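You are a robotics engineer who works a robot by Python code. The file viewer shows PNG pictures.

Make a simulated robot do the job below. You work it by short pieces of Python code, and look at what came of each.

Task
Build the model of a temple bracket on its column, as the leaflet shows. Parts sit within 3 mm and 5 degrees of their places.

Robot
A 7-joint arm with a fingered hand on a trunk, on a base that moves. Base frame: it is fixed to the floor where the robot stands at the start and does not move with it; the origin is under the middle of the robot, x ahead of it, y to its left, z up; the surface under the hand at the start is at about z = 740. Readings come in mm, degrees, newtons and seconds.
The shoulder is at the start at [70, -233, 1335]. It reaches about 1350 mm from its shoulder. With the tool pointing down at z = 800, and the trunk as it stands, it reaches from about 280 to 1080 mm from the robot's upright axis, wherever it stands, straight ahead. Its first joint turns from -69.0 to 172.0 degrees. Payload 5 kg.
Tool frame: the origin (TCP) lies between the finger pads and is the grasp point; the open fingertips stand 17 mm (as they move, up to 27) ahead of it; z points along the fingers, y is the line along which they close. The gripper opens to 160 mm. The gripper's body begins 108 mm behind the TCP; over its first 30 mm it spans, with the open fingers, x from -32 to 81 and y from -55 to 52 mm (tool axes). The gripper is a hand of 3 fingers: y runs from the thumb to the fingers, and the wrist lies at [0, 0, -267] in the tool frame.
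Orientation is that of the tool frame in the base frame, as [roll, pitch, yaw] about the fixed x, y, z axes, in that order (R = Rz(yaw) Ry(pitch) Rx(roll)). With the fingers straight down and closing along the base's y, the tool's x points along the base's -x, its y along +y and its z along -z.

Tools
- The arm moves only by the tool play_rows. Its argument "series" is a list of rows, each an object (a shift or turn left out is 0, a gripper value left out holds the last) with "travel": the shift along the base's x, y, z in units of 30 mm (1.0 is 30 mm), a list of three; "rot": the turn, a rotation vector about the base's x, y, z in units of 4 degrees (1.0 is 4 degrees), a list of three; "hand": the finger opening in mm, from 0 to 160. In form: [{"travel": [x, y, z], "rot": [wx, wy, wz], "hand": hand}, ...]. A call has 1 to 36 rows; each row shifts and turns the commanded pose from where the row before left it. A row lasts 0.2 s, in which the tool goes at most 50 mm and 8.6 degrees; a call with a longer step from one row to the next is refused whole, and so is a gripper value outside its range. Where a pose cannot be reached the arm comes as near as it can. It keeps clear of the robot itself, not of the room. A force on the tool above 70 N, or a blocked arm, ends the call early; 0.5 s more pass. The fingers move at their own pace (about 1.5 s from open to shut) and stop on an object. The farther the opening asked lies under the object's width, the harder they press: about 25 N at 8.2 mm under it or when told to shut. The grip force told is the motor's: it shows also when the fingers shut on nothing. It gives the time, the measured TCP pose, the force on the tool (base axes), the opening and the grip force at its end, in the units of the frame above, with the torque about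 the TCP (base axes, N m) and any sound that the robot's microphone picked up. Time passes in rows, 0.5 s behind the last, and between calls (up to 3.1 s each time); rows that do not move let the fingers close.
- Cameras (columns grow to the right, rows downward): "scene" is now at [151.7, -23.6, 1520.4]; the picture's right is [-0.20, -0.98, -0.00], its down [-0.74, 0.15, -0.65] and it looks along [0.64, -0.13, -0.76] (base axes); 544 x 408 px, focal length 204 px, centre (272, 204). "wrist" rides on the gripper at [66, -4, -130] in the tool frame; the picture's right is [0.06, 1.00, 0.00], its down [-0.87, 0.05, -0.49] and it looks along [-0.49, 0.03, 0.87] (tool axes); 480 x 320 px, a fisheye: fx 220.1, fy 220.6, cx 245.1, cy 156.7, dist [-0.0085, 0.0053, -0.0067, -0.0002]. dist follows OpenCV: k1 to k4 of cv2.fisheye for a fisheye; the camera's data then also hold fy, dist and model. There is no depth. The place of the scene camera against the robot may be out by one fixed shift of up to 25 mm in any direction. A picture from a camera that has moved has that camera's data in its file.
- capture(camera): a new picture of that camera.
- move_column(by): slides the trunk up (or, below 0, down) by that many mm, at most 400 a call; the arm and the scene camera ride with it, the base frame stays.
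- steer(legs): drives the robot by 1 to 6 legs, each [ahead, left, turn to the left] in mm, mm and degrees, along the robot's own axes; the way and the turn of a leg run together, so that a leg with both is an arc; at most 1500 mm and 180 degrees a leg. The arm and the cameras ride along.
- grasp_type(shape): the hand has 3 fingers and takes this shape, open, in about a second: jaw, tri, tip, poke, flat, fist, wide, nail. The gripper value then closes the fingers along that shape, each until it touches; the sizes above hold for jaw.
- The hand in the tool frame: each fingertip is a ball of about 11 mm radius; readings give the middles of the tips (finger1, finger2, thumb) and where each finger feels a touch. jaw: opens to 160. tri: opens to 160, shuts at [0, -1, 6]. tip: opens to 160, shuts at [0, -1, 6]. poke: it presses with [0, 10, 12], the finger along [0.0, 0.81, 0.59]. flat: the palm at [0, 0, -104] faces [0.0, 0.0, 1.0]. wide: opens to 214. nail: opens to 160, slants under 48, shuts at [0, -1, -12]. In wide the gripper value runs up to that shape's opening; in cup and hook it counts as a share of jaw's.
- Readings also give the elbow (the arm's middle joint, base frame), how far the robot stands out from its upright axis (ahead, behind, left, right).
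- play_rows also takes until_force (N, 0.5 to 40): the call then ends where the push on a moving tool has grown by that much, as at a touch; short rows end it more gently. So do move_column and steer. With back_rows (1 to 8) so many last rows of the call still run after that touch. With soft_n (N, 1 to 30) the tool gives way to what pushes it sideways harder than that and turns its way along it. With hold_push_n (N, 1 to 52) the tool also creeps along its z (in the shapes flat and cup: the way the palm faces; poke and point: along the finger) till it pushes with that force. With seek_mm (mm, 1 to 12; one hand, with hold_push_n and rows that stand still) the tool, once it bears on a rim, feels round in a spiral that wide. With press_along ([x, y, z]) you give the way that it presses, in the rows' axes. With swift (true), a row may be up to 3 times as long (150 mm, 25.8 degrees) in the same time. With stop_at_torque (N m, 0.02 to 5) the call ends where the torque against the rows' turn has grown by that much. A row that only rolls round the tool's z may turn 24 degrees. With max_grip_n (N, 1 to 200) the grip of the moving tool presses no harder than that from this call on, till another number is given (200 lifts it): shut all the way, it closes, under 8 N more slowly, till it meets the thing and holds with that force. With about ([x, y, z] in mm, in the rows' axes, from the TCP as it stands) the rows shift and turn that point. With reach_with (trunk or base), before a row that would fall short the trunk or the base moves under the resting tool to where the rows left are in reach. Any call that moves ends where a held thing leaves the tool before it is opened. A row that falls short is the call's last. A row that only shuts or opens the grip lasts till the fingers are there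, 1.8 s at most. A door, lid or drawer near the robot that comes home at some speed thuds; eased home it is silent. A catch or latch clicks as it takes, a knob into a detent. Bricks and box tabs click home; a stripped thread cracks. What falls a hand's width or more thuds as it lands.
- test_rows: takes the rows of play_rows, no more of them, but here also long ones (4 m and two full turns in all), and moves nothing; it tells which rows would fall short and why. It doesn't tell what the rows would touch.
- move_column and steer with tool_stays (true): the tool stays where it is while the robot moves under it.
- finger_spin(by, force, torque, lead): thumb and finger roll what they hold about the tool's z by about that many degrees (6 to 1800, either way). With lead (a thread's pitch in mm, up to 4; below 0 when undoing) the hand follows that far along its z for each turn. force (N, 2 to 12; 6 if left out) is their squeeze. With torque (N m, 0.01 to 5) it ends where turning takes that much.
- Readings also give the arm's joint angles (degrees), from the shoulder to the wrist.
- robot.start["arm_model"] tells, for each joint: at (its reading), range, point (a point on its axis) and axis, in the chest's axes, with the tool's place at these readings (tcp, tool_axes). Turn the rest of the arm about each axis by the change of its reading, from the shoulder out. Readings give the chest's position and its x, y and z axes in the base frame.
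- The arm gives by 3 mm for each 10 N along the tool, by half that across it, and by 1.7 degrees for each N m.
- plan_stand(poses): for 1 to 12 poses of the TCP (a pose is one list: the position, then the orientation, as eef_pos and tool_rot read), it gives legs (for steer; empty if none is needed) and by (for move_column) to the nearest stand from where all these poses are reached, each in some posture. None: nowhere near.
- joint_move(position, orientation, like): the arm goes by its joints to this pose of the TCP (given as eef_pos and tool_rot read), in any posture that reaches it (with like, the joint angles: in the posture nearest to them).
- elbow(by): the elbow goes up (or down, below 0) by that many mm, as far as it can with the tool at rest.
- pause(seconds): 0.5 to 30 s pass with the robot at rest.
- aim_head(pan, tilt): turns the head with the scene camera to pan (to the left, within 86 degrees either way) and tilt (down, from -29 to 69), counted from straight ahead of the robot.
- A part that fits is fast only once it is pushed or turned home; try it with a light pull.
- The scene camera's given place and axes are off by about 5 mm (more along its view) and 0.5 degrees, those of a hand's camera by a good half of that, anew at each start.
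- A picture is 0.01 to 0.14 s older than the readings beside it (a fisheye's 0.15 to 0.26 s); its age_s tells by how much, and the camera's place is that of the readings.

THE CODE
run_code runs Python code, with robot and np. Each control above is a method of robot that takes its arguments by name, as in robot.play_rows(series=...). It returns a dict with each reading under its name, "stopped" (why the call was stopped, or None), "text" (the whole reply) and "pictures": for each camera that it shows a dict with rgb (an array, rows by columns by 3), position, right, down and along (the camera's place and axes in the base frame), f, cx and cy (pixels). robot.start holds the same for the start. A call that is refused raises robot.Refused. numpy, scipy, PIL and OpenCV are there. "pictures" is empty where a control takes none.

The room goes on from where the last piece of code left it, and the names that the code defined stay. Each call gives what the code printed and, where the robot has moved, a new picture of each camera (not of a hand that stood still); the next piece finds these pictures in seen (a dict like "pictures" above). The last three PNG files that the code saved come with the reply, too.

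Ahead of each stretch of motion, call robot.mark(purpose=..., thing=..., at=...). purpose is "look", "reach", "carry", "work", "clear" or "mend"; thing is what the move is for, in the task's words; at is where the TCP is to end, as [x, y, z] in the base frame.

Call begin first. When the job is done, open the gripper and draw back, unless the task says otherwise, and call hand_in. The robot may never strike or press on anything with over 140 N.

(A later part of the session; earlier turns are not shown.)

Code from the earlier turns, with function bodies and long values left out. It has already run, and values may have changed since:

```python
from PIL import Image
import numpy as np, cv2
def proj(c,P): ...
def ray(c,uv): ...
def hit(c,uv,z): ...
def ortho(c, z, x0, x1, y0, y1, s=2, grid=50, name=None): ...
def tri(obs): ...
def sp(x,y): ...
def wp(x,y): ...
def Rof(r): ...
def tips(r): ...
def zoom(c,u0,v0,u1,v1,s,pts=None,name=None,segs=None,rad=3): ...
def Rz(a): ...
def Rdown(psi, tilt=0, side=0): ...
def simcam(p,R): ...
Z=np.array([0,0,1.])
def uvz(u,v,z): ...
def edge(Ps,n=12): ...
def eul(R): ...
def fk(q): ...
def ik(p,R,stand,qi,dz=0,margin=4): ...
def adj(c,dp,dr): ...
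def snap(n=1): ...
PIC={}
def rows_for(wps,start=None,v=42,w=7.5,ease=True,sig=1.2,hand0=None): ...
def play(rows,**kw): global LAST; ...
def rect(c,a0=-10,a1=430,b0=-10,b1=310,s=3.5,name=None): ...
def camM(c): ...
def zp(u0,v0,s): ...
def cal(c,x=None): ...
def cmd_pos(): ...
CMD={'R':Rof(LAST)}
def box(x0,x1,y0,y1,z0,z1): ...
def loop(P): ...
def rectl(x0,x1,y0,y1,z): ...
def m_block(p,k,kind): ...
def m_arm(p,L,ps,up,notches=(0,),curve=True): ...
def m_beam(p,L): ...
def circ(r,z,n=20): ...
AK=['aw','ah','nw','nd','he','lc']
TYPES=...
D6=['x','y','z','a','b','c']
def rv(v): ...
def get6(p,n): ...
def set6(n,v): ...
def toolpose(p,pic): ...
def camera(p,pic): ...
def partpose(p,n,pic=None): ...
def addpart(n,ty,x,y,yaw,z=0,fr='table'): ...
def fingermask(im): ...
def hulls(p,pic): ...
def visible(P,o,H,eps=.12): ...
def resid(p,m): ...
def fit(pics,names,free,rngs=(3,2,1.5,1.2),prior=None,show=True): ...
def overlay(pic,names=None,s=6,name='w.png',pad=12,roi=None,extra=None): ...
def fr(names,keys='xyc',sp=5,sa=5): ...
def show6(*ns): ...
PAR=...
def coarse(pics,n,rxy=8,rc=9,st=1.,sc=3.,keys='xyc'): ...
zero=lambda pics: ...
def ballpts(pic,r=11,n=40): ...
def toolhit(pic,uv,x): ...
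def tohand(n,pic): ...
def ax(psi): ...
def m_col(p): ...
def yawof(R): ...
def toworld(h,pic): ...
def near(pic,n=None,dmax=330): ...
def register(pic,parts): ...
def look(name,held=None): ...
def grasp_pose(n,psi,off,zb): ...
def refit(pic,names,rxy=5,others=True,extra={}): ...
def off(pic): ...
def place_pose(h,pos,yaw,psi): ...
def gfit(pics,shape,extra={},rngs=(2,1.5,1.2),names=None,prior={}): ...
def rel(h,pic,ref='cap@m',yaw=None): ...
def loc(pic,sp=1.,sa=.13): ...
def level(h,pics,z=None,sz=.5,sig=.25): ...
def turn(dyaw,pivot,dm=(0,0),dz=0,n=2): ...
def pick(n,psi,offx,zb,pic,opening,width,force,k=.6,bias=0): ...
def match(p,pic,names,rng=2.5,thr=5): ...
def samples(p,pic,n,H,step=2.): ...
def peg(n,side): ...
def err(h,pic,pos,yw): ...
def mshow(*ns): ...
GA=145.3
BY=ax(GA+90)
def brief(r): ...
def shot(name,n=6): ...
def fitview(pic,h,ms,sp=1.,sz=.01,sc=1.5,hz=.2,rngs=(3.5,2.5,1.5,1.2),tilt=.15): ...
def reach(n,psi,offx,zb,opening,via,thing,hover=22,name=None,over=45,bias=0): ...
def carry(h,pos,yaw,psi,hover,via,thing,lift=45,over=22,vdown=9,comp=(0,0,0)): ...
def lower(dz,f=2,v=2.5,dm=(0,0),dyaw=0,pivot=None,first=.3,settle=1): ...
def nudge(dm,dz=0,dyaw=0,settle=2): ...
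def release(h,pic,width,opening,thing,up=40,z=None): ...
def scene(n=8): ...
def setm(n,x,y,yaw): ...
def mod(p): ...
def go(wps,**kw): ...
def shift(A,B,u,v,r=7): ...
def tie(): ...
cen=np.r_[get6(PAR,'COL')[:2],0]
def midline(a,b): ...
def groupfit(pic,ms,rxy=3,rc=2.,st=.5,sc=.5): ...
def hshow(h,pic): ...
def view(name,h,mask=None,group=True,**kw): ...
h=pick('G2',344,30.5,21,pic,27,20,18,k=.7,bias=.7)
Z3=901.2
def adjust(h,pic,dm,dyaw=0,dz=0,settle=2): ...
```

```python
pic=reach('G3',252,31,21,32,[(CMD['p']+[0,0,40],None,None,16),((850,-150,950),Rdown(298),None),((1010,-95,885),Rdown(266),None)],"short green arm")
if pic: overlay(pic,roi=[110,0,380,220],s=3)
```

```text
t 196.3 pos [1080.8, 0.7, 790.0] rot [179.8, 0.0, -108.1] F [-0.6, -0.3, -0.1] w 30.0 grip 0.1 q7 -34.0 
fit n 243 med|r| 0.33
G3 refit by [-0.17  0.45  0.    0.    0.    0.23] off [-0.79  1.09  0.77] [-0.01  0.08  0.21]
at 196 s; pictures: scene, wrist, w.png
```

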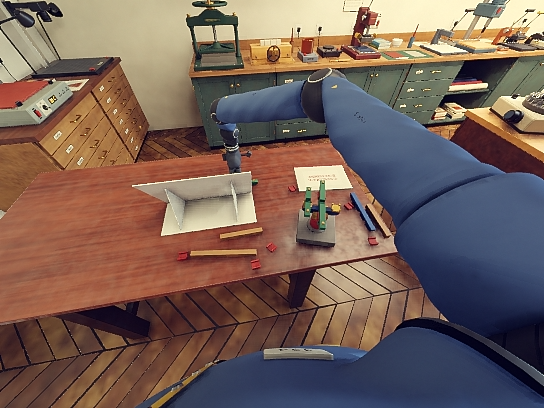

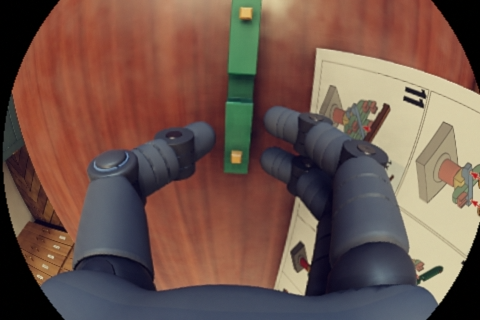

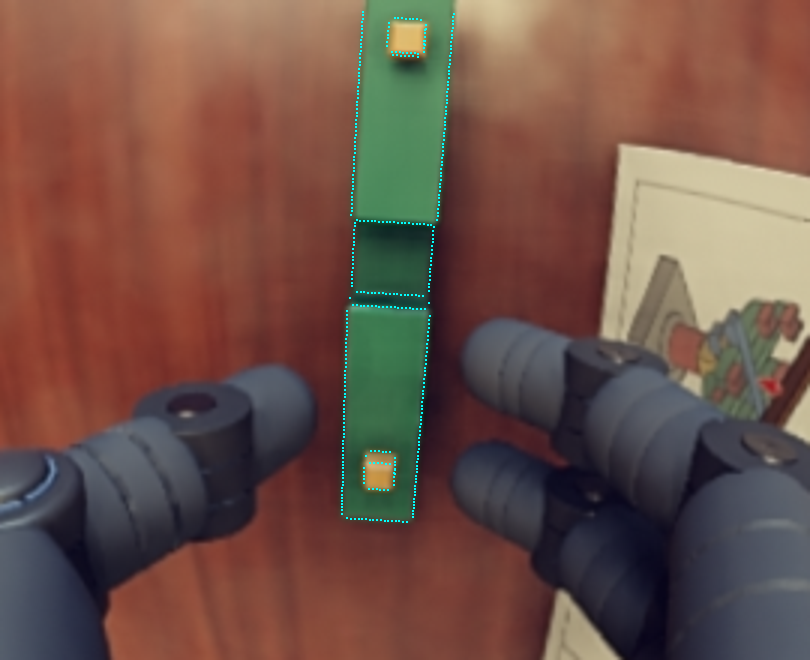

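```python
h=pick('G3',252,31,21,pic,30,20,18,k=.7); ZP=CMD['p'][2]
y2=mod(partpose(PAR,'Y2@m')[0])
r=carry(h,cen+Rz(GA)@np.array([0.3,54.2,Z3]),GA-.3,325,11.5,[((1020,-110,885),Rdown(268),None),((870,-200,965),Rdown(298),None),((720,-235,980),Rdown(322),None)],"short green arm",lift=45,over=34)
if r and not r['stopped']:
    view('g3c',h,[(150,195,330,320)]); show6(h); overlay('g3c',roi=[60,0,310,200],s=5)
```

```text
t 197.6 pos [1082.0, -0.0, 767.0] rot [179.9, 0.1, -108.1] F [0.1, -0.1, 0.1] w 28.7 grip 0.0 q7 -34.8 
t 198.7 pos [1082.0, -0.0, 766.5] rot [179.9, 0.1, -108.1] F [-0.3, -0.3, -1.0] w 15.6 grip 17.9 q7 -34.8  mean force: [-0.13, 0.18, -0.11] touch: [[14.4, 10.3, 6.0], [-15.4, 9.9, 5.9], [0.1, -9.9, 4.8]]
moved by grip [ 0.17 -0.48  0.    0.    0.    0.4 ] off [-0.9  0.4 -1.1]
G3@h [  30.96    1.1   -25.19    0.06    0.04 -179.5 ]
t 203.8 pos [613.1, -239.9, 935.3] rot [-179.8, 0.4, -35.4] F [0.5, 0.5, -1.3] w 15.5 grip 18.1 q7 -91.6  touch: [[14.8, 10.2, 5.2], [-14.0, 10.0, 5.9], [0.8, -9.5, 4.8]]
group [0. 0.] 0.0
cap@m [ -0.58   0.29 840.  ] yaw -0.41 | G1@m [ -0.11   0.06 864.3 ] yaw -0.4 | BS@m [ -0.11   0.06 864.3 ] yaw -0.35 | R4@m [-54.12  -0.08 889.9 ] yaw -0.67 | R6@m [ 54.51  -0.97 889.9 ] yaw -0.06 | Y1@m [ -0.11 -54.38 889.9 ] yaw -0.21 | Y2@m [ -0.12  54.62 889.9 ] yaw -0.19 | LG@m [ -0.14  -0.34 901.2 ] yaw -0.07 | G2@m [  0.58 -54.97 901.2 ] yaw 0.08 | 
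held [  0.88  55.24 911.27] yaw -0.21 tilt [-0.47  0.12] off [-0.2 -0.3 -1.3]
G3@h [  30.84    0.14  -25.14    0.04    0.06 -179.36]
at 204 s; pictures: scene, wrist, w.png
```

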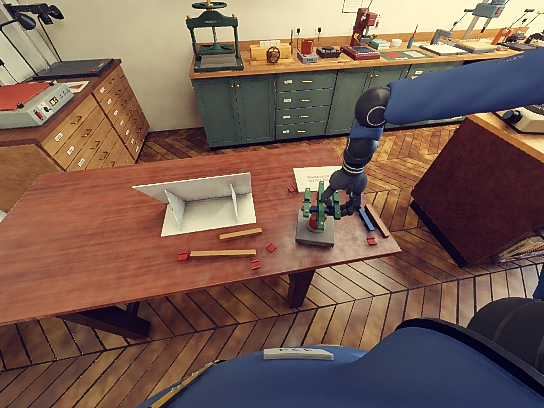

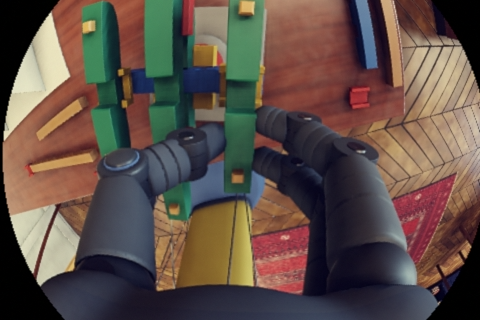

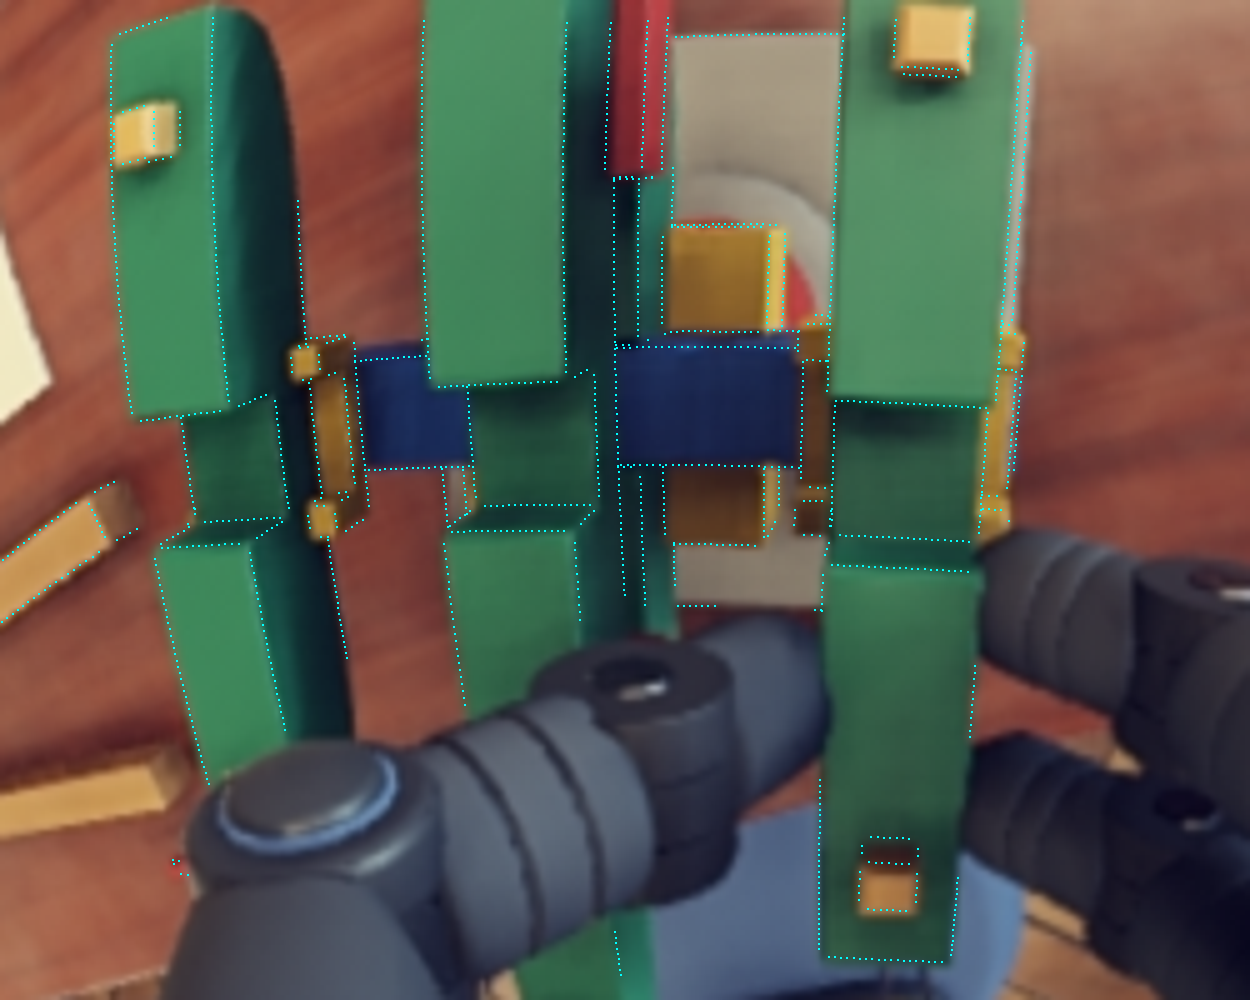

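```python
r=adjust(h,'g3c',(-1.15,-0.75),0.0,-0.6)
view('g3d',h,[(150,195,330,320)],group=False); print(CMD['p'],ZP)
```

```text
t 204.6 pos [614.3, -242.5, 937.5] rot [-179.8, 0.4, -35.4] F [0.1, -0.3, -0.6] w 15.5 grip 18.3 q7 -91.7  mean force: [0.03, 0.15, -0.55] touch: [[15.3, 9.9, 6.2], [-15.1, 10.2, 6.6], [0.3, -9.8, 5.3]]
cap@m [ -0.47   0.24 840.  ] yaw -0.41 | G1@m [ -0.07   0.02 864.3 ] yaw -0.37 | BS@m [ -0.07   0.02 864.3 ] yaw -0.31 | R4@m [-54.13  -0.12 889.9 ] yaw -0.78 | R6@m [ 54.51  -0.97 889.9 ] yaw -0.06 | Y1@m [ -0.01 -54.45 889.9 ] yaw -0.28 | Y2@m [  0.03  54.49 889.9 ] yaw -0.2 | LG@m [  0.1   -0.47 901.2 ] yaw -0.07 | G2@m [  0.67 -55.01 901.2 ] yaw 0.03 | 
held [  0.45  55.06 910.29] yaw -0.19 tilt [-0.43  0.12] off [ 0.6  0.3 -1.7]
[ 614.98247017 -240.73379612  937.28967494] 767.2060667493927
at 205 s; pictures: scene, wrist
```

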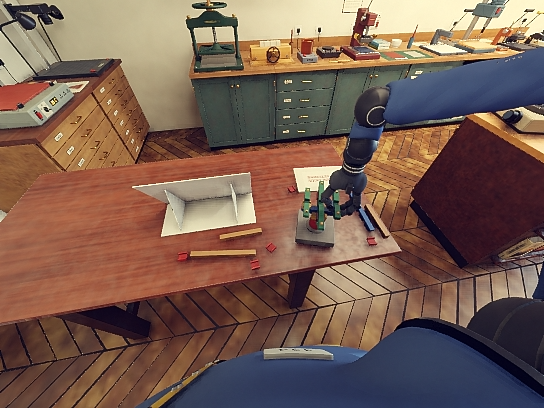

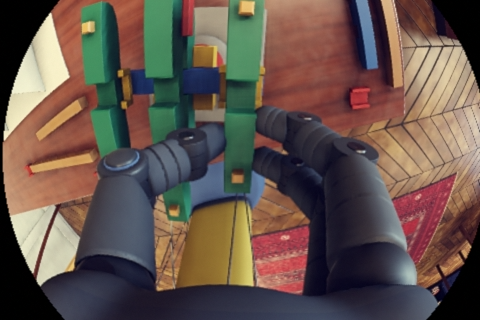

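```python
r=lower(9.2,1.6,1.6,dm=(-0.6,-0.55),first=.1,settle=2)
view('g3e',h,[(150,195,330,320)],group=False)
```

```text
t 206.8 pos [614.1, -239.8, 927.8] rot [-179.9, 0.2, -35.6] F [0.1, -0.8, -0.3] w 15.5 grip 17.8 q7 -91.7 stopped in row 9: the force on the tool changed by as much a mean force: [-0.42, -0.27, 1.14] touch: [[15.0, 9.8, 6.5], [-13.9, 9.8, 5.9], [-0.1, -10.3, 5.2]]
   cmd now [ 615.1 -239.6  928.3]
cap@m [ -0.38   0.16 840.  ] yaw -0.32 | G1@m [ -0.06  -0.2  864.3 ] yaw -0.15 | BS@m [ -0.06  -0.2  864.3 ] yaw -0.19 | R4@m [-54.03   0.42 889.9 ] yaw -1.08 | R6@m [ 54.51  -0.97 889.9 ] yaw -0.06 | Y1@m [  0.07 -54.55 889.9 ] yaw -0.29 | Y2@m [  0.04  53.61 889.9 ] yaw -0.14 | LG@m [  0.    -0.62 901.2 ] yaw 0.03 | G2@m [  0.85 -55.08 901.2 ] yaw 0.2 | 
held [  0.75  53.8  902.16] yaw -0.25 tilt [-0.29  0.02] off [ 0.3 -0.1 -1. ]
at 207 s; pictures: scene, wrist
```

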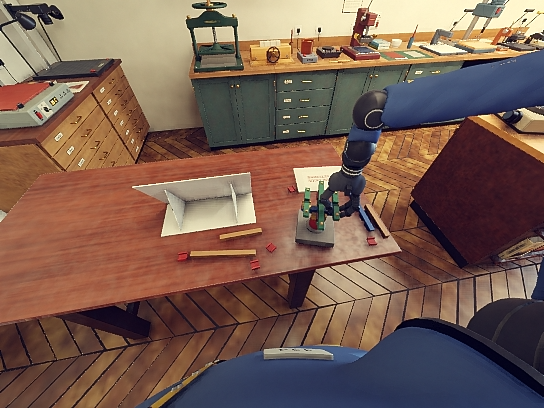

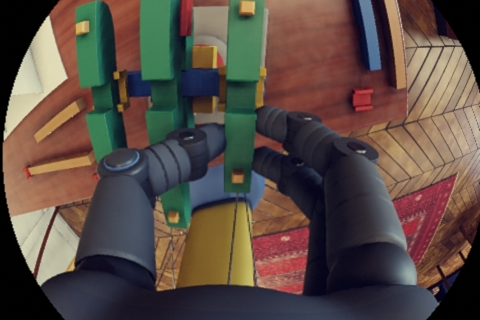

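```python
r=nudge((-1.2,-0.2),0.4)
view('g3f',h,[(150,195,330,320)],group=False)
```

```text
t 207.5 pos [616.4, -241.2, 928.3] rot [-180.0, 0.2, -35.6] F [-0.5, -1.0, 1.4] w 15.5 grip 18.4 q7 -91.8  mean force: [-1.14, -0.24, 1.08] touch: [[15.0, 10.3, 6.5], [-14.6, 9.8, 6.3], [0.0, -9.8, 4.5]]
cap@m [ -0.39   0.11 840.  ] yaw -0.11 | G1@m [ -0.12  -0.24 864.3 ] yaw 0.25 | BS@m [ -0.12  -0.24 864.3 ] yaw 0.22 | R4@m [-54.09   0.15 889.9 ] yaw -1.13 | R6@m [ 54.51  -0.97 889.9 ] yaw -0.06 | Y1@m [  0.28 -54.69 889.9 ] yaw -0.3 | Y2@m [ -0.49  53.42 889.9 ] yaw -0.12 | LG@m [  0.08  -0.75 901.2 ] yaw 0.44 | G2@m [  1.06 -55.18 901.2 ] yaw 0.39 | 
held [  0.07  53.65 901.91] yaw -0.26 tilt [-0.23 -0.  ] off [ 0.7 -0.  -1.7]
at 208 s; pictures: scene, wrist
```

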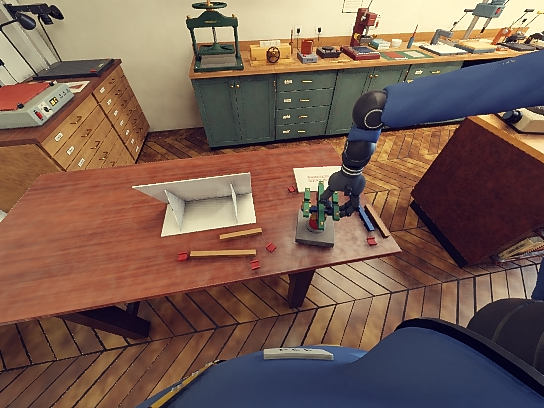

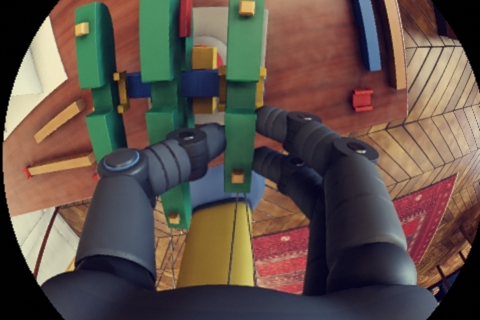

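```python
r=nudge((-0.2,0),1.3)
view('g3g',h,[(150,195,330,320)],group=False)
```

```text
t 208.2 pos [617.5, -241.3, 930.7] rot [-179.9, 0.5, -35.7] F [0.1, 0.2, -0.8] w 15.5 grip 18.7 q7 -91.9  mean force: [0.19, -0.24, -0.22] touch: [[14.7, 10.8, 5.4], [-15.5, 9.8, 5.6], [-0.4, -9.8, 4.7]]
cap@m [ -0.33  -0.01 840.  ] yaw 0.11 | G1@m [ -0.03  -0.35 864.3 ] yaw 0.3 | BS@m [ -0.03  -0.35 864.3 ] yaw 0.22 | R4@m [-54.13  -0.08 889.9 ] yaw -0.97 | R6@m [ 54.51  -0.97 889.9 ] yaw -0.06 | Y1@m [  0.41 -54.73 889.9 ] yaw -0.21 | Y2@m [ -0.59  53.28 889.9 ] yaw -0.03 | LG@m [ -0.17  -0.9  901.2 ] yaw 0.48 | G2@m [  1.27 -55.27 901.2 ] yaw 0.79 | 
held [ -0.72  53.5  903.33] yaw -0.22 tilt [-0.3   0.03] off [ 0.4 -0.1 -1.6]
at 208 s; pictures: scene, wrist
```

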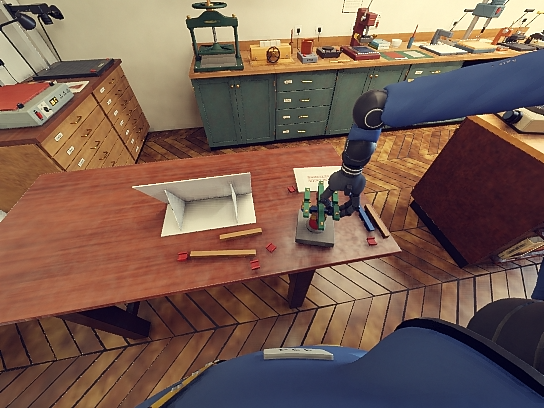

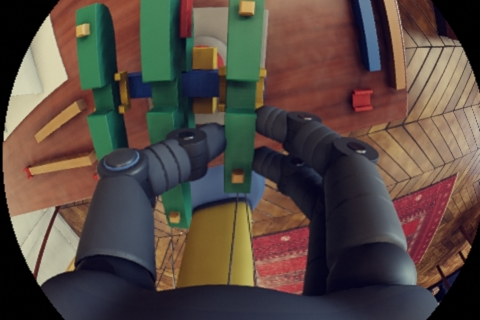

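```python
n=release(h,'g3g',20,28,"short green arm",z=901.6)
for k in ['LG@m','G2@m']: PAR[k+'.z']=901.6
view('g3h',None,[(150,195,330,320)],group=False)
pic=reach('BL',344,-92,20,33,[(CMD['p']+[0,0,42],None,None,16),((680,-380,950),Rdown(336),None)],"long blue beam",hover=26)
if pic: show6('BL','R7'); overlay(pic,roi=[110,40,380,300],s=4)
```

```text
t 209.6 pos [617.4, -241.3, 930.9] rot [-179.9, 0.5, -35.6] F [0.5, -0.1, -0.3] w 27.1 grip 0.1 q7 -91.9  mean force: [-0.34, 0.04, -0.26]
cap@m [ -0.32  -0.16 840.  ] yaw 0.39 | G1@m [ -0.04  -0.51 864.3 ] yaw 0.16 | BS@m [ -0.04  -0.51 864.3 ] yaw 0.4 | R4@m [-54.4   -0.12 889.9 ] yaw -0.9 | R6@m [ 54.51  -0.97 889.9 ] yaw -0.06 | Y1@m [  0.5  -55.03 889.9 ] yaw -0.02 | Y2@m [ -0.63  53.46 889.9 ] yaw 0.22 | LG@m [ -0.13  -0.83 901.6 ] yaw 0.48 | G2@m [  1.31 -55.3  901.6 ] yaw 0.79 | G3@m [ -0.18  52.96 901.6 ] yaw -0.05 | 
t 213.3 pos [742.8, -487.8, 791.6] rot [-180.0, 0.4, -16.6] F [-0.1, -0.4, 0.4] w 30.9 grip 0.1 q7 -145.7 
fit n 304 med|r| 0.14
BL refit by [ 1.67 -0.56  0.    0.    0.   -0.09] off [-0.23 -0.47 -0.72] [ 0.13  0.28 -0.01]
BL [ 656.33 -460.96    0.      0.      0.    -16.7 ]
R7 [ 708.33 -435.42    0.      0.      0.     97.  ]
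at 213 s; pictures: scene, wrist, w.png
```

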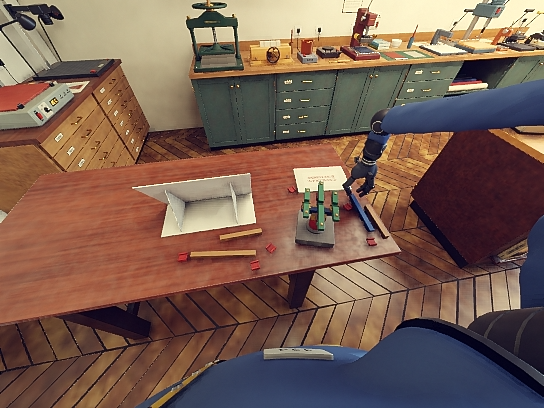

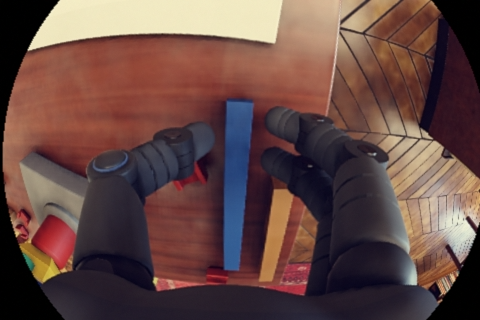

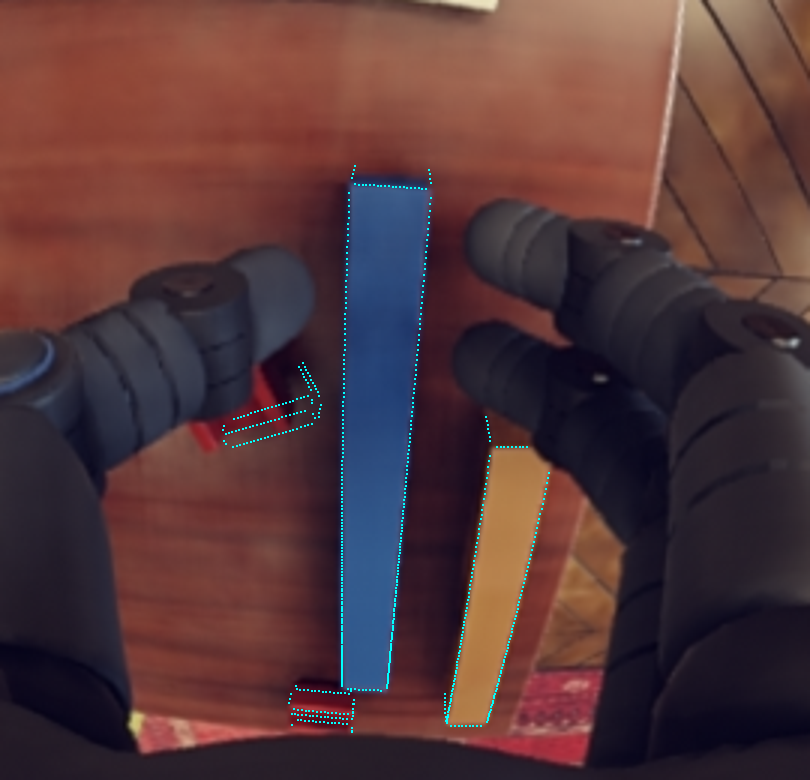

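```python
ims=[]
for k in ['r4c','start','y2e','g1d']:
    t,R=partpose(PAR,'BL'); c=camera(PAR,k)
    a=np.arange(-125,125,.2); z=np.arange(32,-8,-.2); Zz,A=np.meshgrid(z,a,indexing='ij')
    uv=proj(c,t+A[...,None]*R[:,0]+10*R[:,1]+Zz[...,None]*Z).astype(np.float32)
    im=cv2.remap(c['rgb'],uv[...,0],uv[...,1],cv2.INTER_CUBIC); im=np.clip(255*(im/255.)**.6,0,255).astype(np.uint8)
    for x in(-64.5,-43.5,-10.5,10.5,43.5,64.5,-110.5,110.5): im[-25:,int((x+125)*5)]=(0,255,255)
    ims.append(im)
Image.fromarray(np.vstack(ims)).save('w.png')
```

```text
at 213 s; pictures: w.png
```

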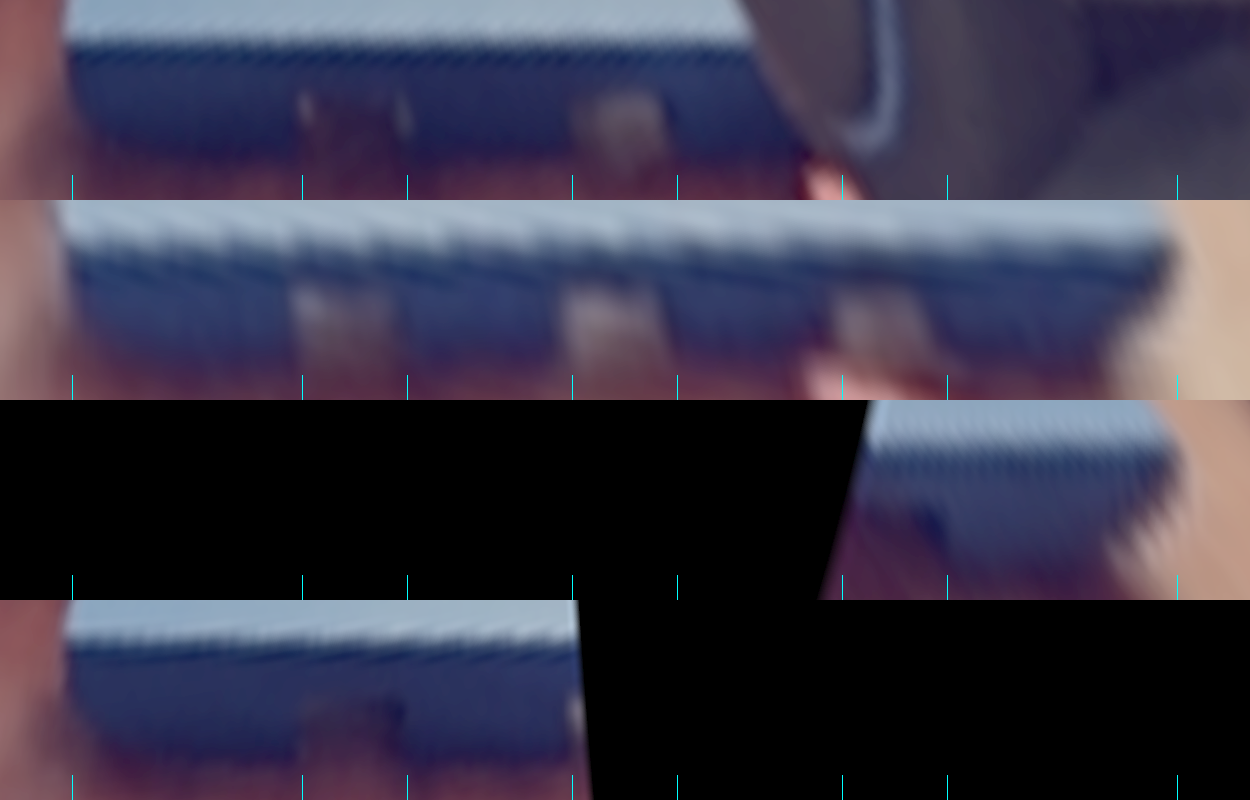

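```python
TYPES['bl']=(lambda p:m_arm(p,p['Lbl'],0,False,(-54.,0,54.),True),AK+['Lbl'])
h=pick('BL',344,-91.5,19.8,pic,30,20,25,k=.8); a0=get6(PAR,h); ZP=CMD['p'][2]
robot.mark(purpose="carry",thing="long blue beam",at=(cen+91.5*BY+[0,0,927]).round().tolist())
r=go([(CMD['p']+[0,0,30],None,None)],v=10,settle=2)
look('blc',h); fit(['blc'],[h],{**fr([h],'xyc',1,1),h+'.z':3,h+'.b':3,h+'.a':.3}); show6(h)
fit(['blb'],[h],{h+'.z':.0001}); 
Image.fromarray(np.hstack([np.array(zoom(PIC[k],190,90,290,295,5)) for k in ('blb','blc')])).save('w.png')
```

```text
t 214.6 pos [742.4, -488.1, 766.4] rot [-179.9, 0.5, -16.6] F [0.3, 0.6, 0.7] w 29.7 grip 0.1 q7 -145.9 
t 215.7 pos [742.5, -488.2, 766.6] rot [-180.0, 0.5, -16.6] F [-0.9, -0.2, -0.7] w 15.2 grip 21.3 q7 -146.0  mean force: [0.14, -0.19, 0.2] touch: [[15.0, 11.4, 6.5], [-14.6, 11.5, 5.6], [-0.7, -9.6, 4.4]]
moved by grip [-0.24 -0.05  0.    0.    0.   -0.48] off [-0.5 -0.  -1.2]
BL@h [-91.15   0.15 -25.54  -0.12  -0.38  -0.52]
t 217.2 pos [744.4, -489.3, 797.5] rot [-180.0, 0.3, -16.7] F [-0.3, -0.7, -0.1] w 15.2 grip 21.9 q7 -145.8  mean force: [-0.38, -0.43, -0.79] touch: [[15.0, 10.9, 5.6], [-14.8, 10.7, 6.4], [0.4, -8.6, 5.0]]
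fit n 163 med|r| 0.17
BL@h [-91.58   0.02 -25.71  -0.11  -0.37  -0.71]
fit n 151 med|r| 0.25
at 217 s; pictures: scene, wrist, w.png
```

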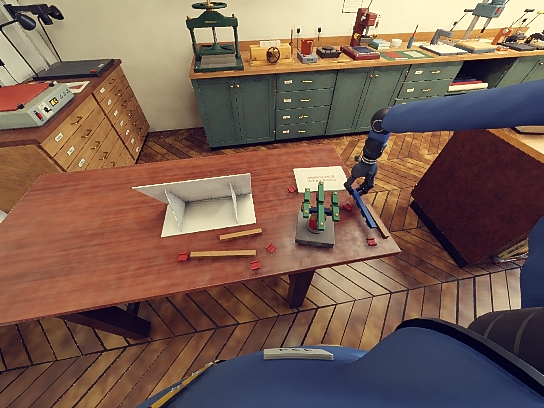

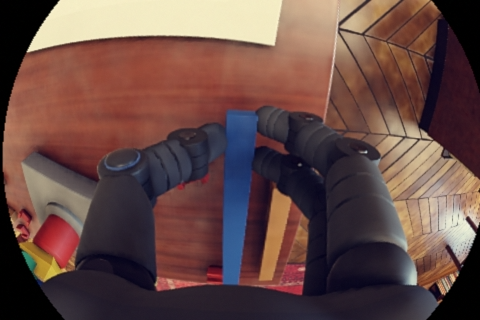

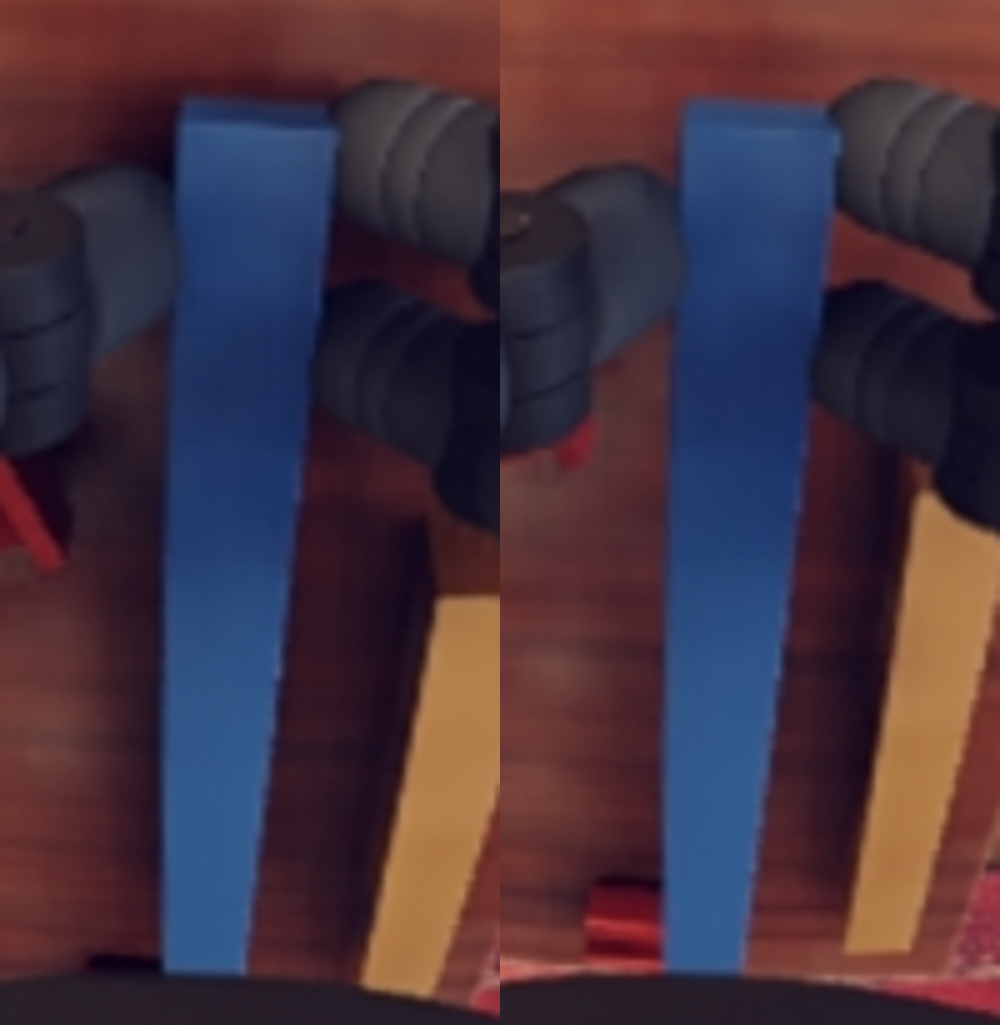

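```python
set6(h,[-91.4,0.03,-25.6,0,-0.37,-0.7])
pp,Rp=place_pose(h,cen+Rz(GA)@np.array([-30,-0.9,941]),GA+90+.7,235); print(pp,yawof(Rp))
r=go([((740,-475,860),None,None,30),((720,-440,965),Rdown(322),None,34),((675,-360,980),Rdown(270),None),(pp+[0,0,10],Rp,None),(pp,None,None,6)],w=6,settle=2)
if r and not r['stopped']:
    view('bld',h); show6(h); overlay('bld',roi=[120,100,380,295],s=5)
```

```text
[ 645.52884378 -306.10266913  966.6       ] -123.30000000000001
t 222.5 pos [645.1, -305.9, 966.6] rot [180.0, 0.2, -123.2] F [0.8, 0.2, -1.0] w 15.3 grip 21.8 q7 -13.8  mean force: [0.26, 0.12, -0.95] touch: [[15.0, 10.9, 6.2], [-14.7, 9.7, 5.9], [-0.4, -9.2, 4.9]]
group [0. 0.] 0.0
cap@m [ -0.32  -0.16 840.  ] yaw 0.39 | G1@m [ -0.22  -0.51 864.3 ] yaw 0.16 | BS@m [ -0.22  -0.51 864.3 ] yaw 0.19 | R4@m [-54.41  -0.77 889.9 ] yaw -0.85 | R6@m [ 54.51  -0.97 889.9 ] yaw -0.06 | Y1@m [  0.32 -55.01 889.9 ] yaw 0.03 | Y2@m [ -0.62  53.36 889.9 ] yaw 0.25 | LG@m [  0.18  -0.69 901.6 ] yaw 0.55 | G2@m [  1.22 -55.28 901.6 ] yaw 0.69 | G3@m [ -0.29  52.83 901.6 ] yaw 0.02 | 
held [-29.19  -2.12 939.9 ] yaw 0.72 tilt [-0.07  0.43] off [ 0.7 -0.5 -1.8]
BL@h [-92.32   0.62 -25.67   0.    -0.05  -0.8 ]
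at 223 s; pictures: scene, wrist, w.png
```

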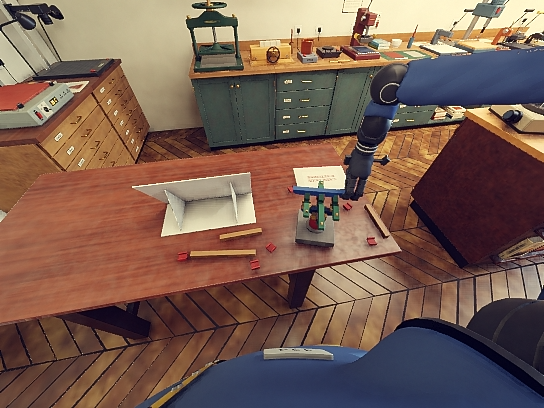

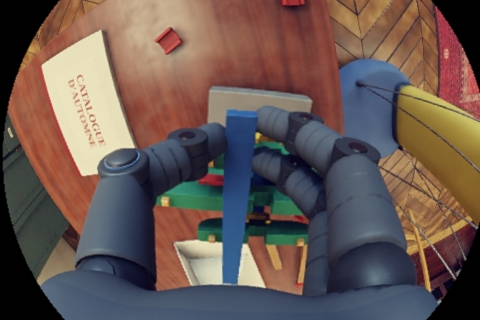

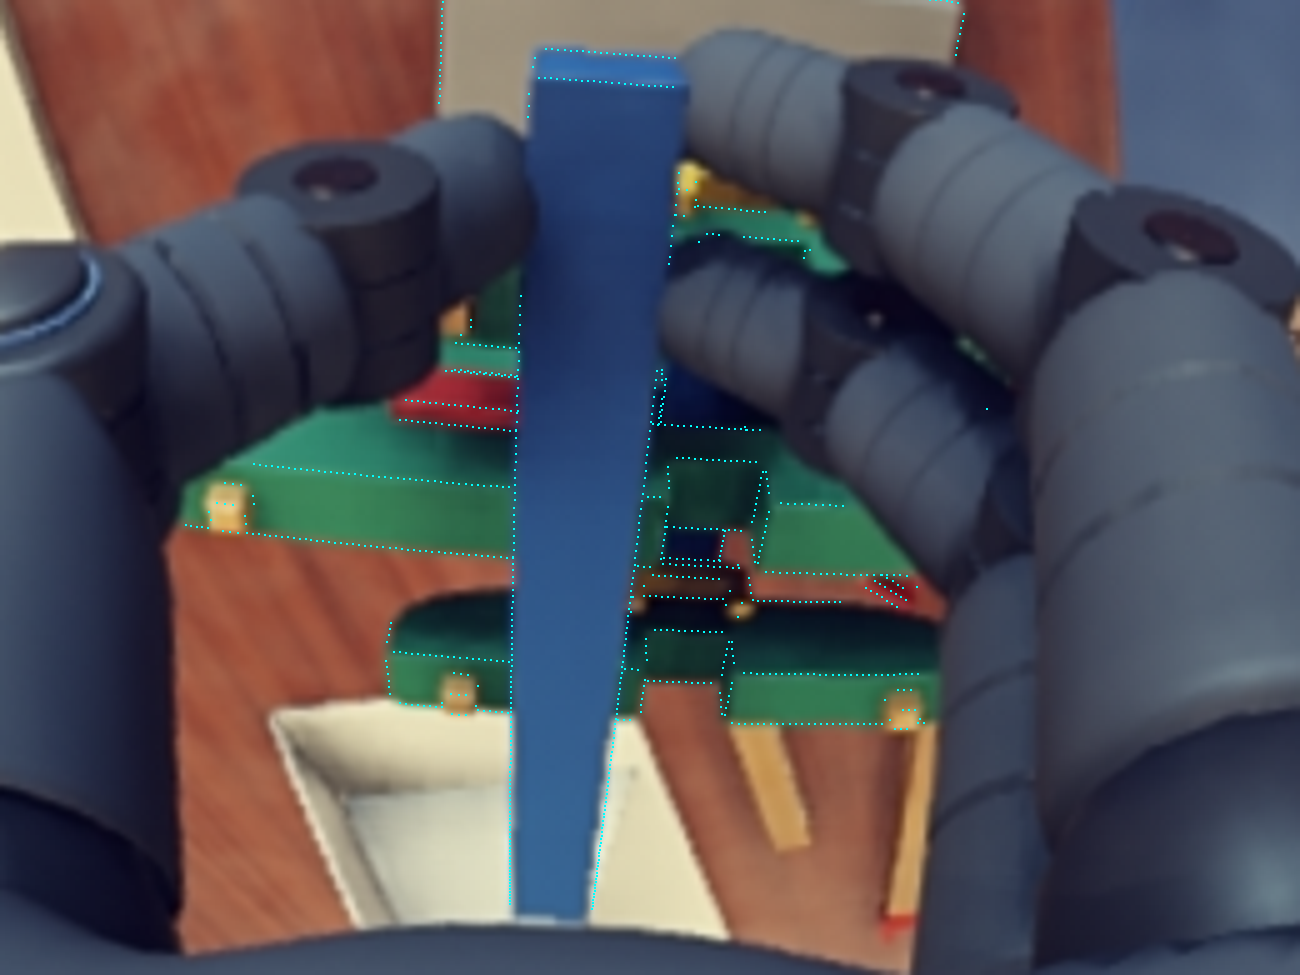

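```python
def endv(pic,u0=225,u1=235):
    g=PIC[pic]['rgb'][272:292,u0:u1].astype(float).mean(1); print(pic,[(272+i,int(x[0]),int(x[2])) for i,x in enumerate(g)][6:17])
endv('bld'); endv('blc'); endv('blb')
def setpitch(h,b,pivot=np.array([0,0,-5.5])):
    d=get6(PAR,h); R=rv([0,b-d[4],0]); d[:3]=R@(d[:3]-pivot)+pivot; d[4]=b; set6(h,d)
set6(h,[-91.4,0.5,-25.6,0,-0.37,-0.8]); cm=camera(PAR,'bld')
for b in (-0.37,-1,-1.5,-2,-2.5,-3,-3.5):
    setpitch(h,b); t,R=partpose(PAR,h,'bld'); print(b,proj(cm,t+R@[-110.5,0,24.5]).round(1),proj(cm,t+R@[110.5,0,24.5]).round(2))
```

```text
bld [(278, 55, 146), (279, 56, 146), (280, 56, 146), (281, 55, 142), (282, 64, 138), (283, 103, 157), (284, 137, 171), (285, 89, 115), (286, 54, 82), (287, 55, 87), (288, 57, 92)]
blc [(278, 50, 142), (279, 50, 142), (280, 50, 142), (281, 51, 142), (282, 53, 141), (283, 58, 135), (284, 46, 101), (285, 33, 62), (286, 34, 45), (287, 37, 40), (288, 38, 39)]
blb [(278, 49, 140), (279, 49, 140), (280, 49, 140), (281, 50, 140), (282, 52, 139), (283, 57, 133), (284, 46, 99), (285, 32, 60), (286, 32, 42), (287, 36, 40), (288, 38, 40)]
-0.37 [229.5 286.2] [241.61 115.58]
-1 [229.6 284.8] [241.6  115.77]
-1.5 [229.6 283.6] [241.59 115.93]
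-2 [229.7 282.5] [241.58 116.09]
-2.5 [229.7 281.3] [241.57 116.25]
-3 [229.8 280.2] [241.56 116.41]
-3.5 [229.8 279.1] [241.56 116.58]
at 223 s; pictures: none, as the robot has not moved
```

```python
setpitch(h,-2.0); fit(['bld'],[h],{**fr([h],'xyc',1,1),h+'.z':.2,h+'.b':.1},rngs=(2,1.5,1.2)); show6(h); hshow(h,'bld')
def aim(h,pic,posm,yaw,pitch=0.):
    """command that takes the held part from its measured pose to model place posm, yaw (model axes, near the present one), pitch about its own y"""
    t,R=partpose(PAR,h,pic); P,Rt=toolpose(PAR,pic); y0=yawof(R); y1=y0+((GA+yaw-y0+45)%90-45)
    ex=R[:,0]; b0=-np.degrees(np.arcsin(ex[2])); dR=Rz(y1-y0)@rv(np.cross(Z,ex)/np.linalg.norm(np.cross(Z,ex))*(pitch-b0))
    P1=cen+Rz(GA)@np.array(posm,float)+dR@(P-t)
    return PIC[pic]['cmd'][0]+(P1-P),dR@PIC[pic]['cmd'][1]
p1,R1_=aim(h,'bld',(0.28,-1.05,928.6),0.8,0.4); print(p1,eul(R1_))
r=go([(p1+[0,0,11],R1_,None,16),(p1,None,None,5.5)],settle=2)
def fitbeam(pic):
    b=PAR[h+'.b']; g=PIC[pic]['rgb'][276:286,226:234].astype(float).mean(1); blue=g[:,2]-g[:,0]; k=np.where(blue<.65*blue[0])[0][0]
    ve=276+k-1+(blue[k-1]-.65*blue[0])/(blue[k-1]-blue[k]); cm=camera(PAR,pic)
    for _ in range(3):
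        t,R=partpose(PAR,h,pic); v=proj(cm,t+R@[-110.5,0,24.5])[1]; setpitch(h,PAR[h+'.b']+(ve-v)/2.3)
    print('end row',round(ve,2),'pitch in hand',round(PAR[h+'.b'],2))
def viewbeam(name):
    look(name,h); fitbeam(name); loc(name)
    ns=near(name,dmax=420); mm=['LG@m','G2@m','G3@m']
    fit([name],ns,{**fr([name],D6,1.,.13),**fr(mm,'xyc',.5,.5),**fr([h],'xyc',1,1)},rngs=(2,1.5,1.2),show=False); mshow(*mm); hshow(h,name); show6(h)
viewbeam('ble'); overlay('ble',roi=[130,100,340,295],s=5);
```

```text
fit n 170 med|r| 0.25
BL@h [-91.18   0.71 -28.25   0.    -2.01  -0.88]
held [-29.31  -1.01 937.31] yaw 0.64 tilt [-0.02 -1.52] off [ 0.7 -0.5 -1.8]
[ 620.36202346 -290.14357863  954.80849288] [-179.9743050109335, 1.9240825415792697, -123.13475023487334]
t 224.3 pos [619.6, -290.1, 955.0] rot [-180.0, 2.2, -123.2] F [0.5, 0.2, -1.0] w 15.3 grip 21.7 q7 -12.4  mean force: [0.08, -0.22, -1.07] touch: [[15.6, 11.0, 6.1], [-15.0, 10.2, 5.9], [0.6, -8.7, 5.2]]
end row 282.11 pitch in hand -2.2
LG@m [  0.31  -0.86 901.6 ] yaw 0.42 | G2@m [  1.13 -55.27 901.6 ] yaw 0.51 | G3@m [ -0.31  52.65 901.6 ] yaw 0.11 | 
held [  1.36  -0.96 927.5 ] yaw 0.65 tilt [0.04 0.26] off [ 1.6 -0.8 -2.7]
BL@h [-91.12   0.66 -28.56   0.    -2.2   -0.87]
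at 224 s; pictures: scene, wrist, w.png
```

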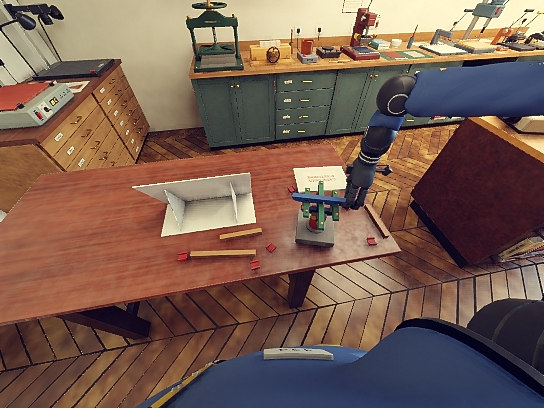

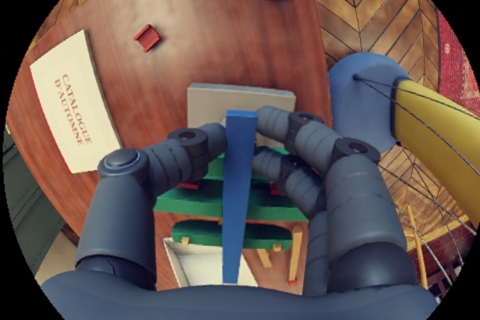

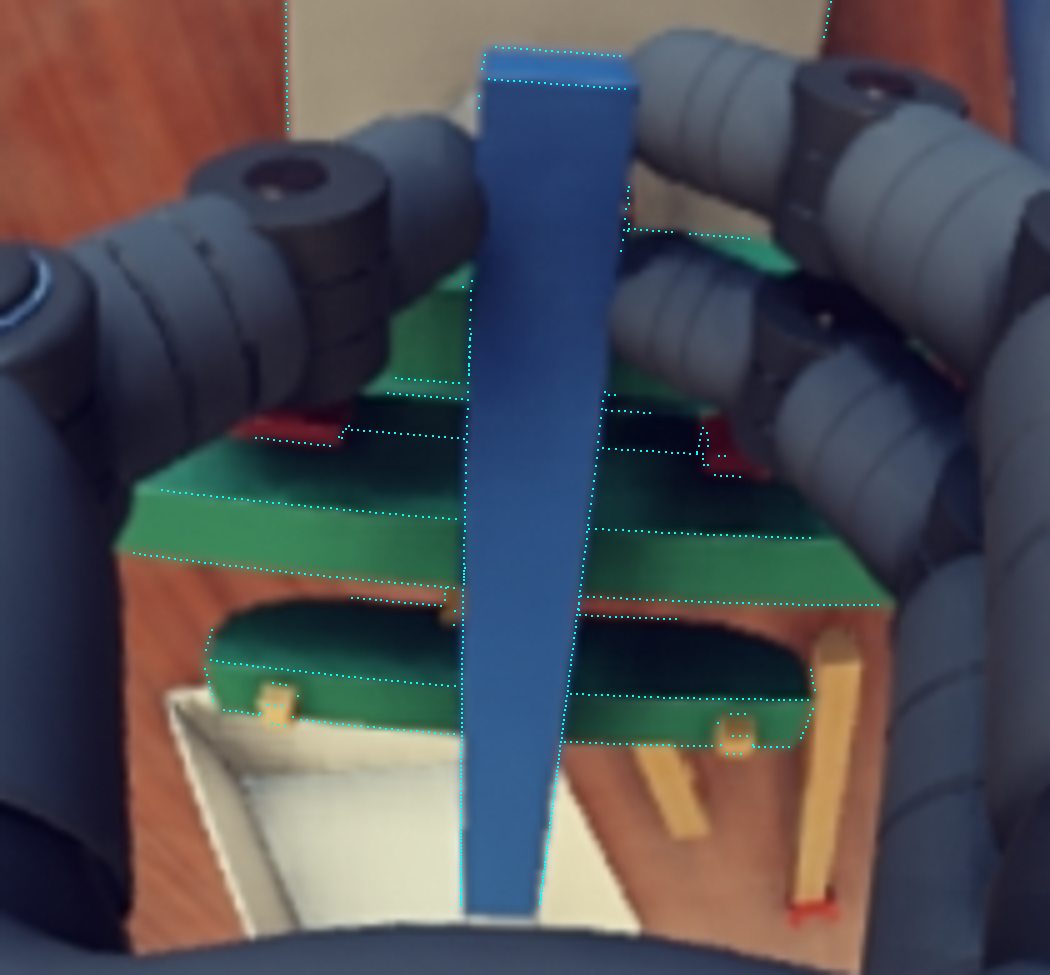

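```python
r=adjust(h,'ble',(-1.3,0.0),0.12,0.0)
viewbeam('blf')
```

```text
t 225.0 pos [621.8, -291.2, 955.3] rot [-180.0, 2.1, -123.2] F [-0.2, 0.5, -0.1] w 15.3 grip 21.7 q7 -12.6  mean force: [-0.03, 0.22, -0.12] touch: [[15.6, 11.0, 6.8], [-15.1, 10.1, 6.0], [-0.1, -9.0, 5.5]]
end row 282.15 pitch in hand -2.19
LG@m [  0.31  -1.02 901.6 ] yaw 0.39 | G2@m [  1.1 -55.2 901.6] yaw 0.42 | G3@m [ -0.31  52.32 901.6 ] yaw -0.02 | 
held [ -0.66  -1.62 928.01] yaw 0.66 tilt [0.04 0.2 ] off [ 1.1 -1.5 -2.1]
BL@h [-91.11   0.71 -28.54   0.    -2.19  -0.85]
at 225 s; pictures: scene, wrist
```

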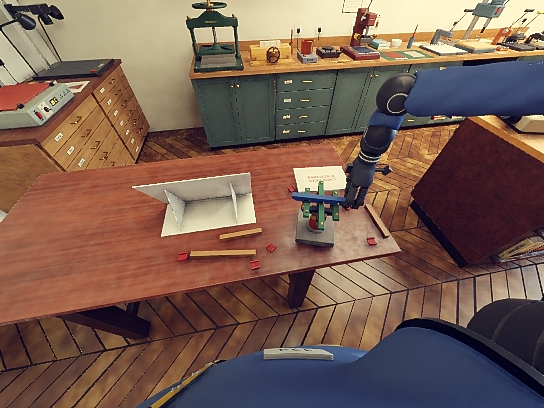

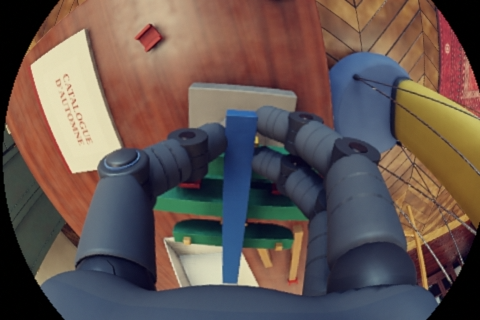

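```python
r=lower(10,2.0,1.5,dm=(0.95,0.45),first=.1,settle=1)
viewbeam('blg')
```

```text
t 227.1 pos [620.0, -291.5, 944.6] rot [-180.0, 2.1, -123.2] F [0.0, -0.7, -0.2] w 15.2 grip 22.1 q7 -12.8  touch: [[14.8, 10.3, 5.6], [-14.6, 9.5, 5.9], [0.1, -9.0, 4.5]]
end row 284.31 pitch in hand -1.25
LG@m [  0.31  -1.22 901.6 ] yaw 0.37 | G2@m [  1.21 -55.09 901.6 ] yaw -0.22 | G3@m [ -0.3   52.66 901.6 ] yaw -0.09 | 
held [  0.48  -0.53 920.44] yaw 0.61 tilt [-0.   1.2] off [ 1.3 -0.4 -1.3]
BL@h [-91.56   0.76 -27.04   0.    -1.25  -0.9 ]
at 227 s; pictures: scene, wrist
```

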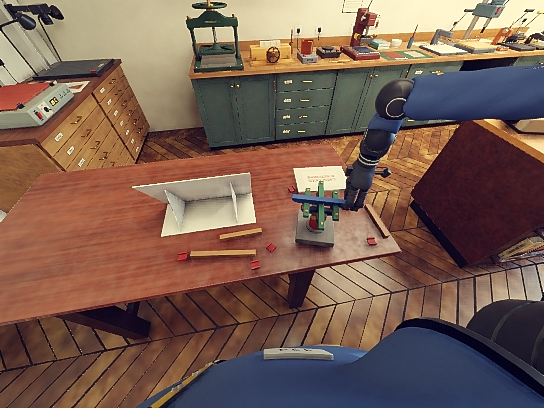

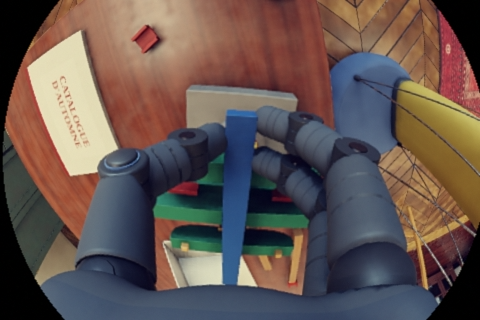

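```python
sav=get6(PAR,h)
sd=fit(['blg'],[h],{**fr([h],'xyc',1,1),h+'.z':4,h+'.b':3},rngs=(2,1.5,1.2)); show6(h); print(sd[h+'.b'],sd[h+'.z']); set6(h,sav)
Image.fromarray(np.hstack([np.array(zoom(PIC[k],185,140,290,295,6)) for k in ('blf','blg')])).save('w.png')
sc=scene(12); zoom(sc,285,175,365,235,14,name='s.png');
```

```text
fit n 168 med|r| 0.22
BL@h [-91.25   0.73 -29.09   0.    -2.22  -0.9 ]
0.47352944783019857 0.7682718525287965
at 227 s; pictures: w.png, s.png
```

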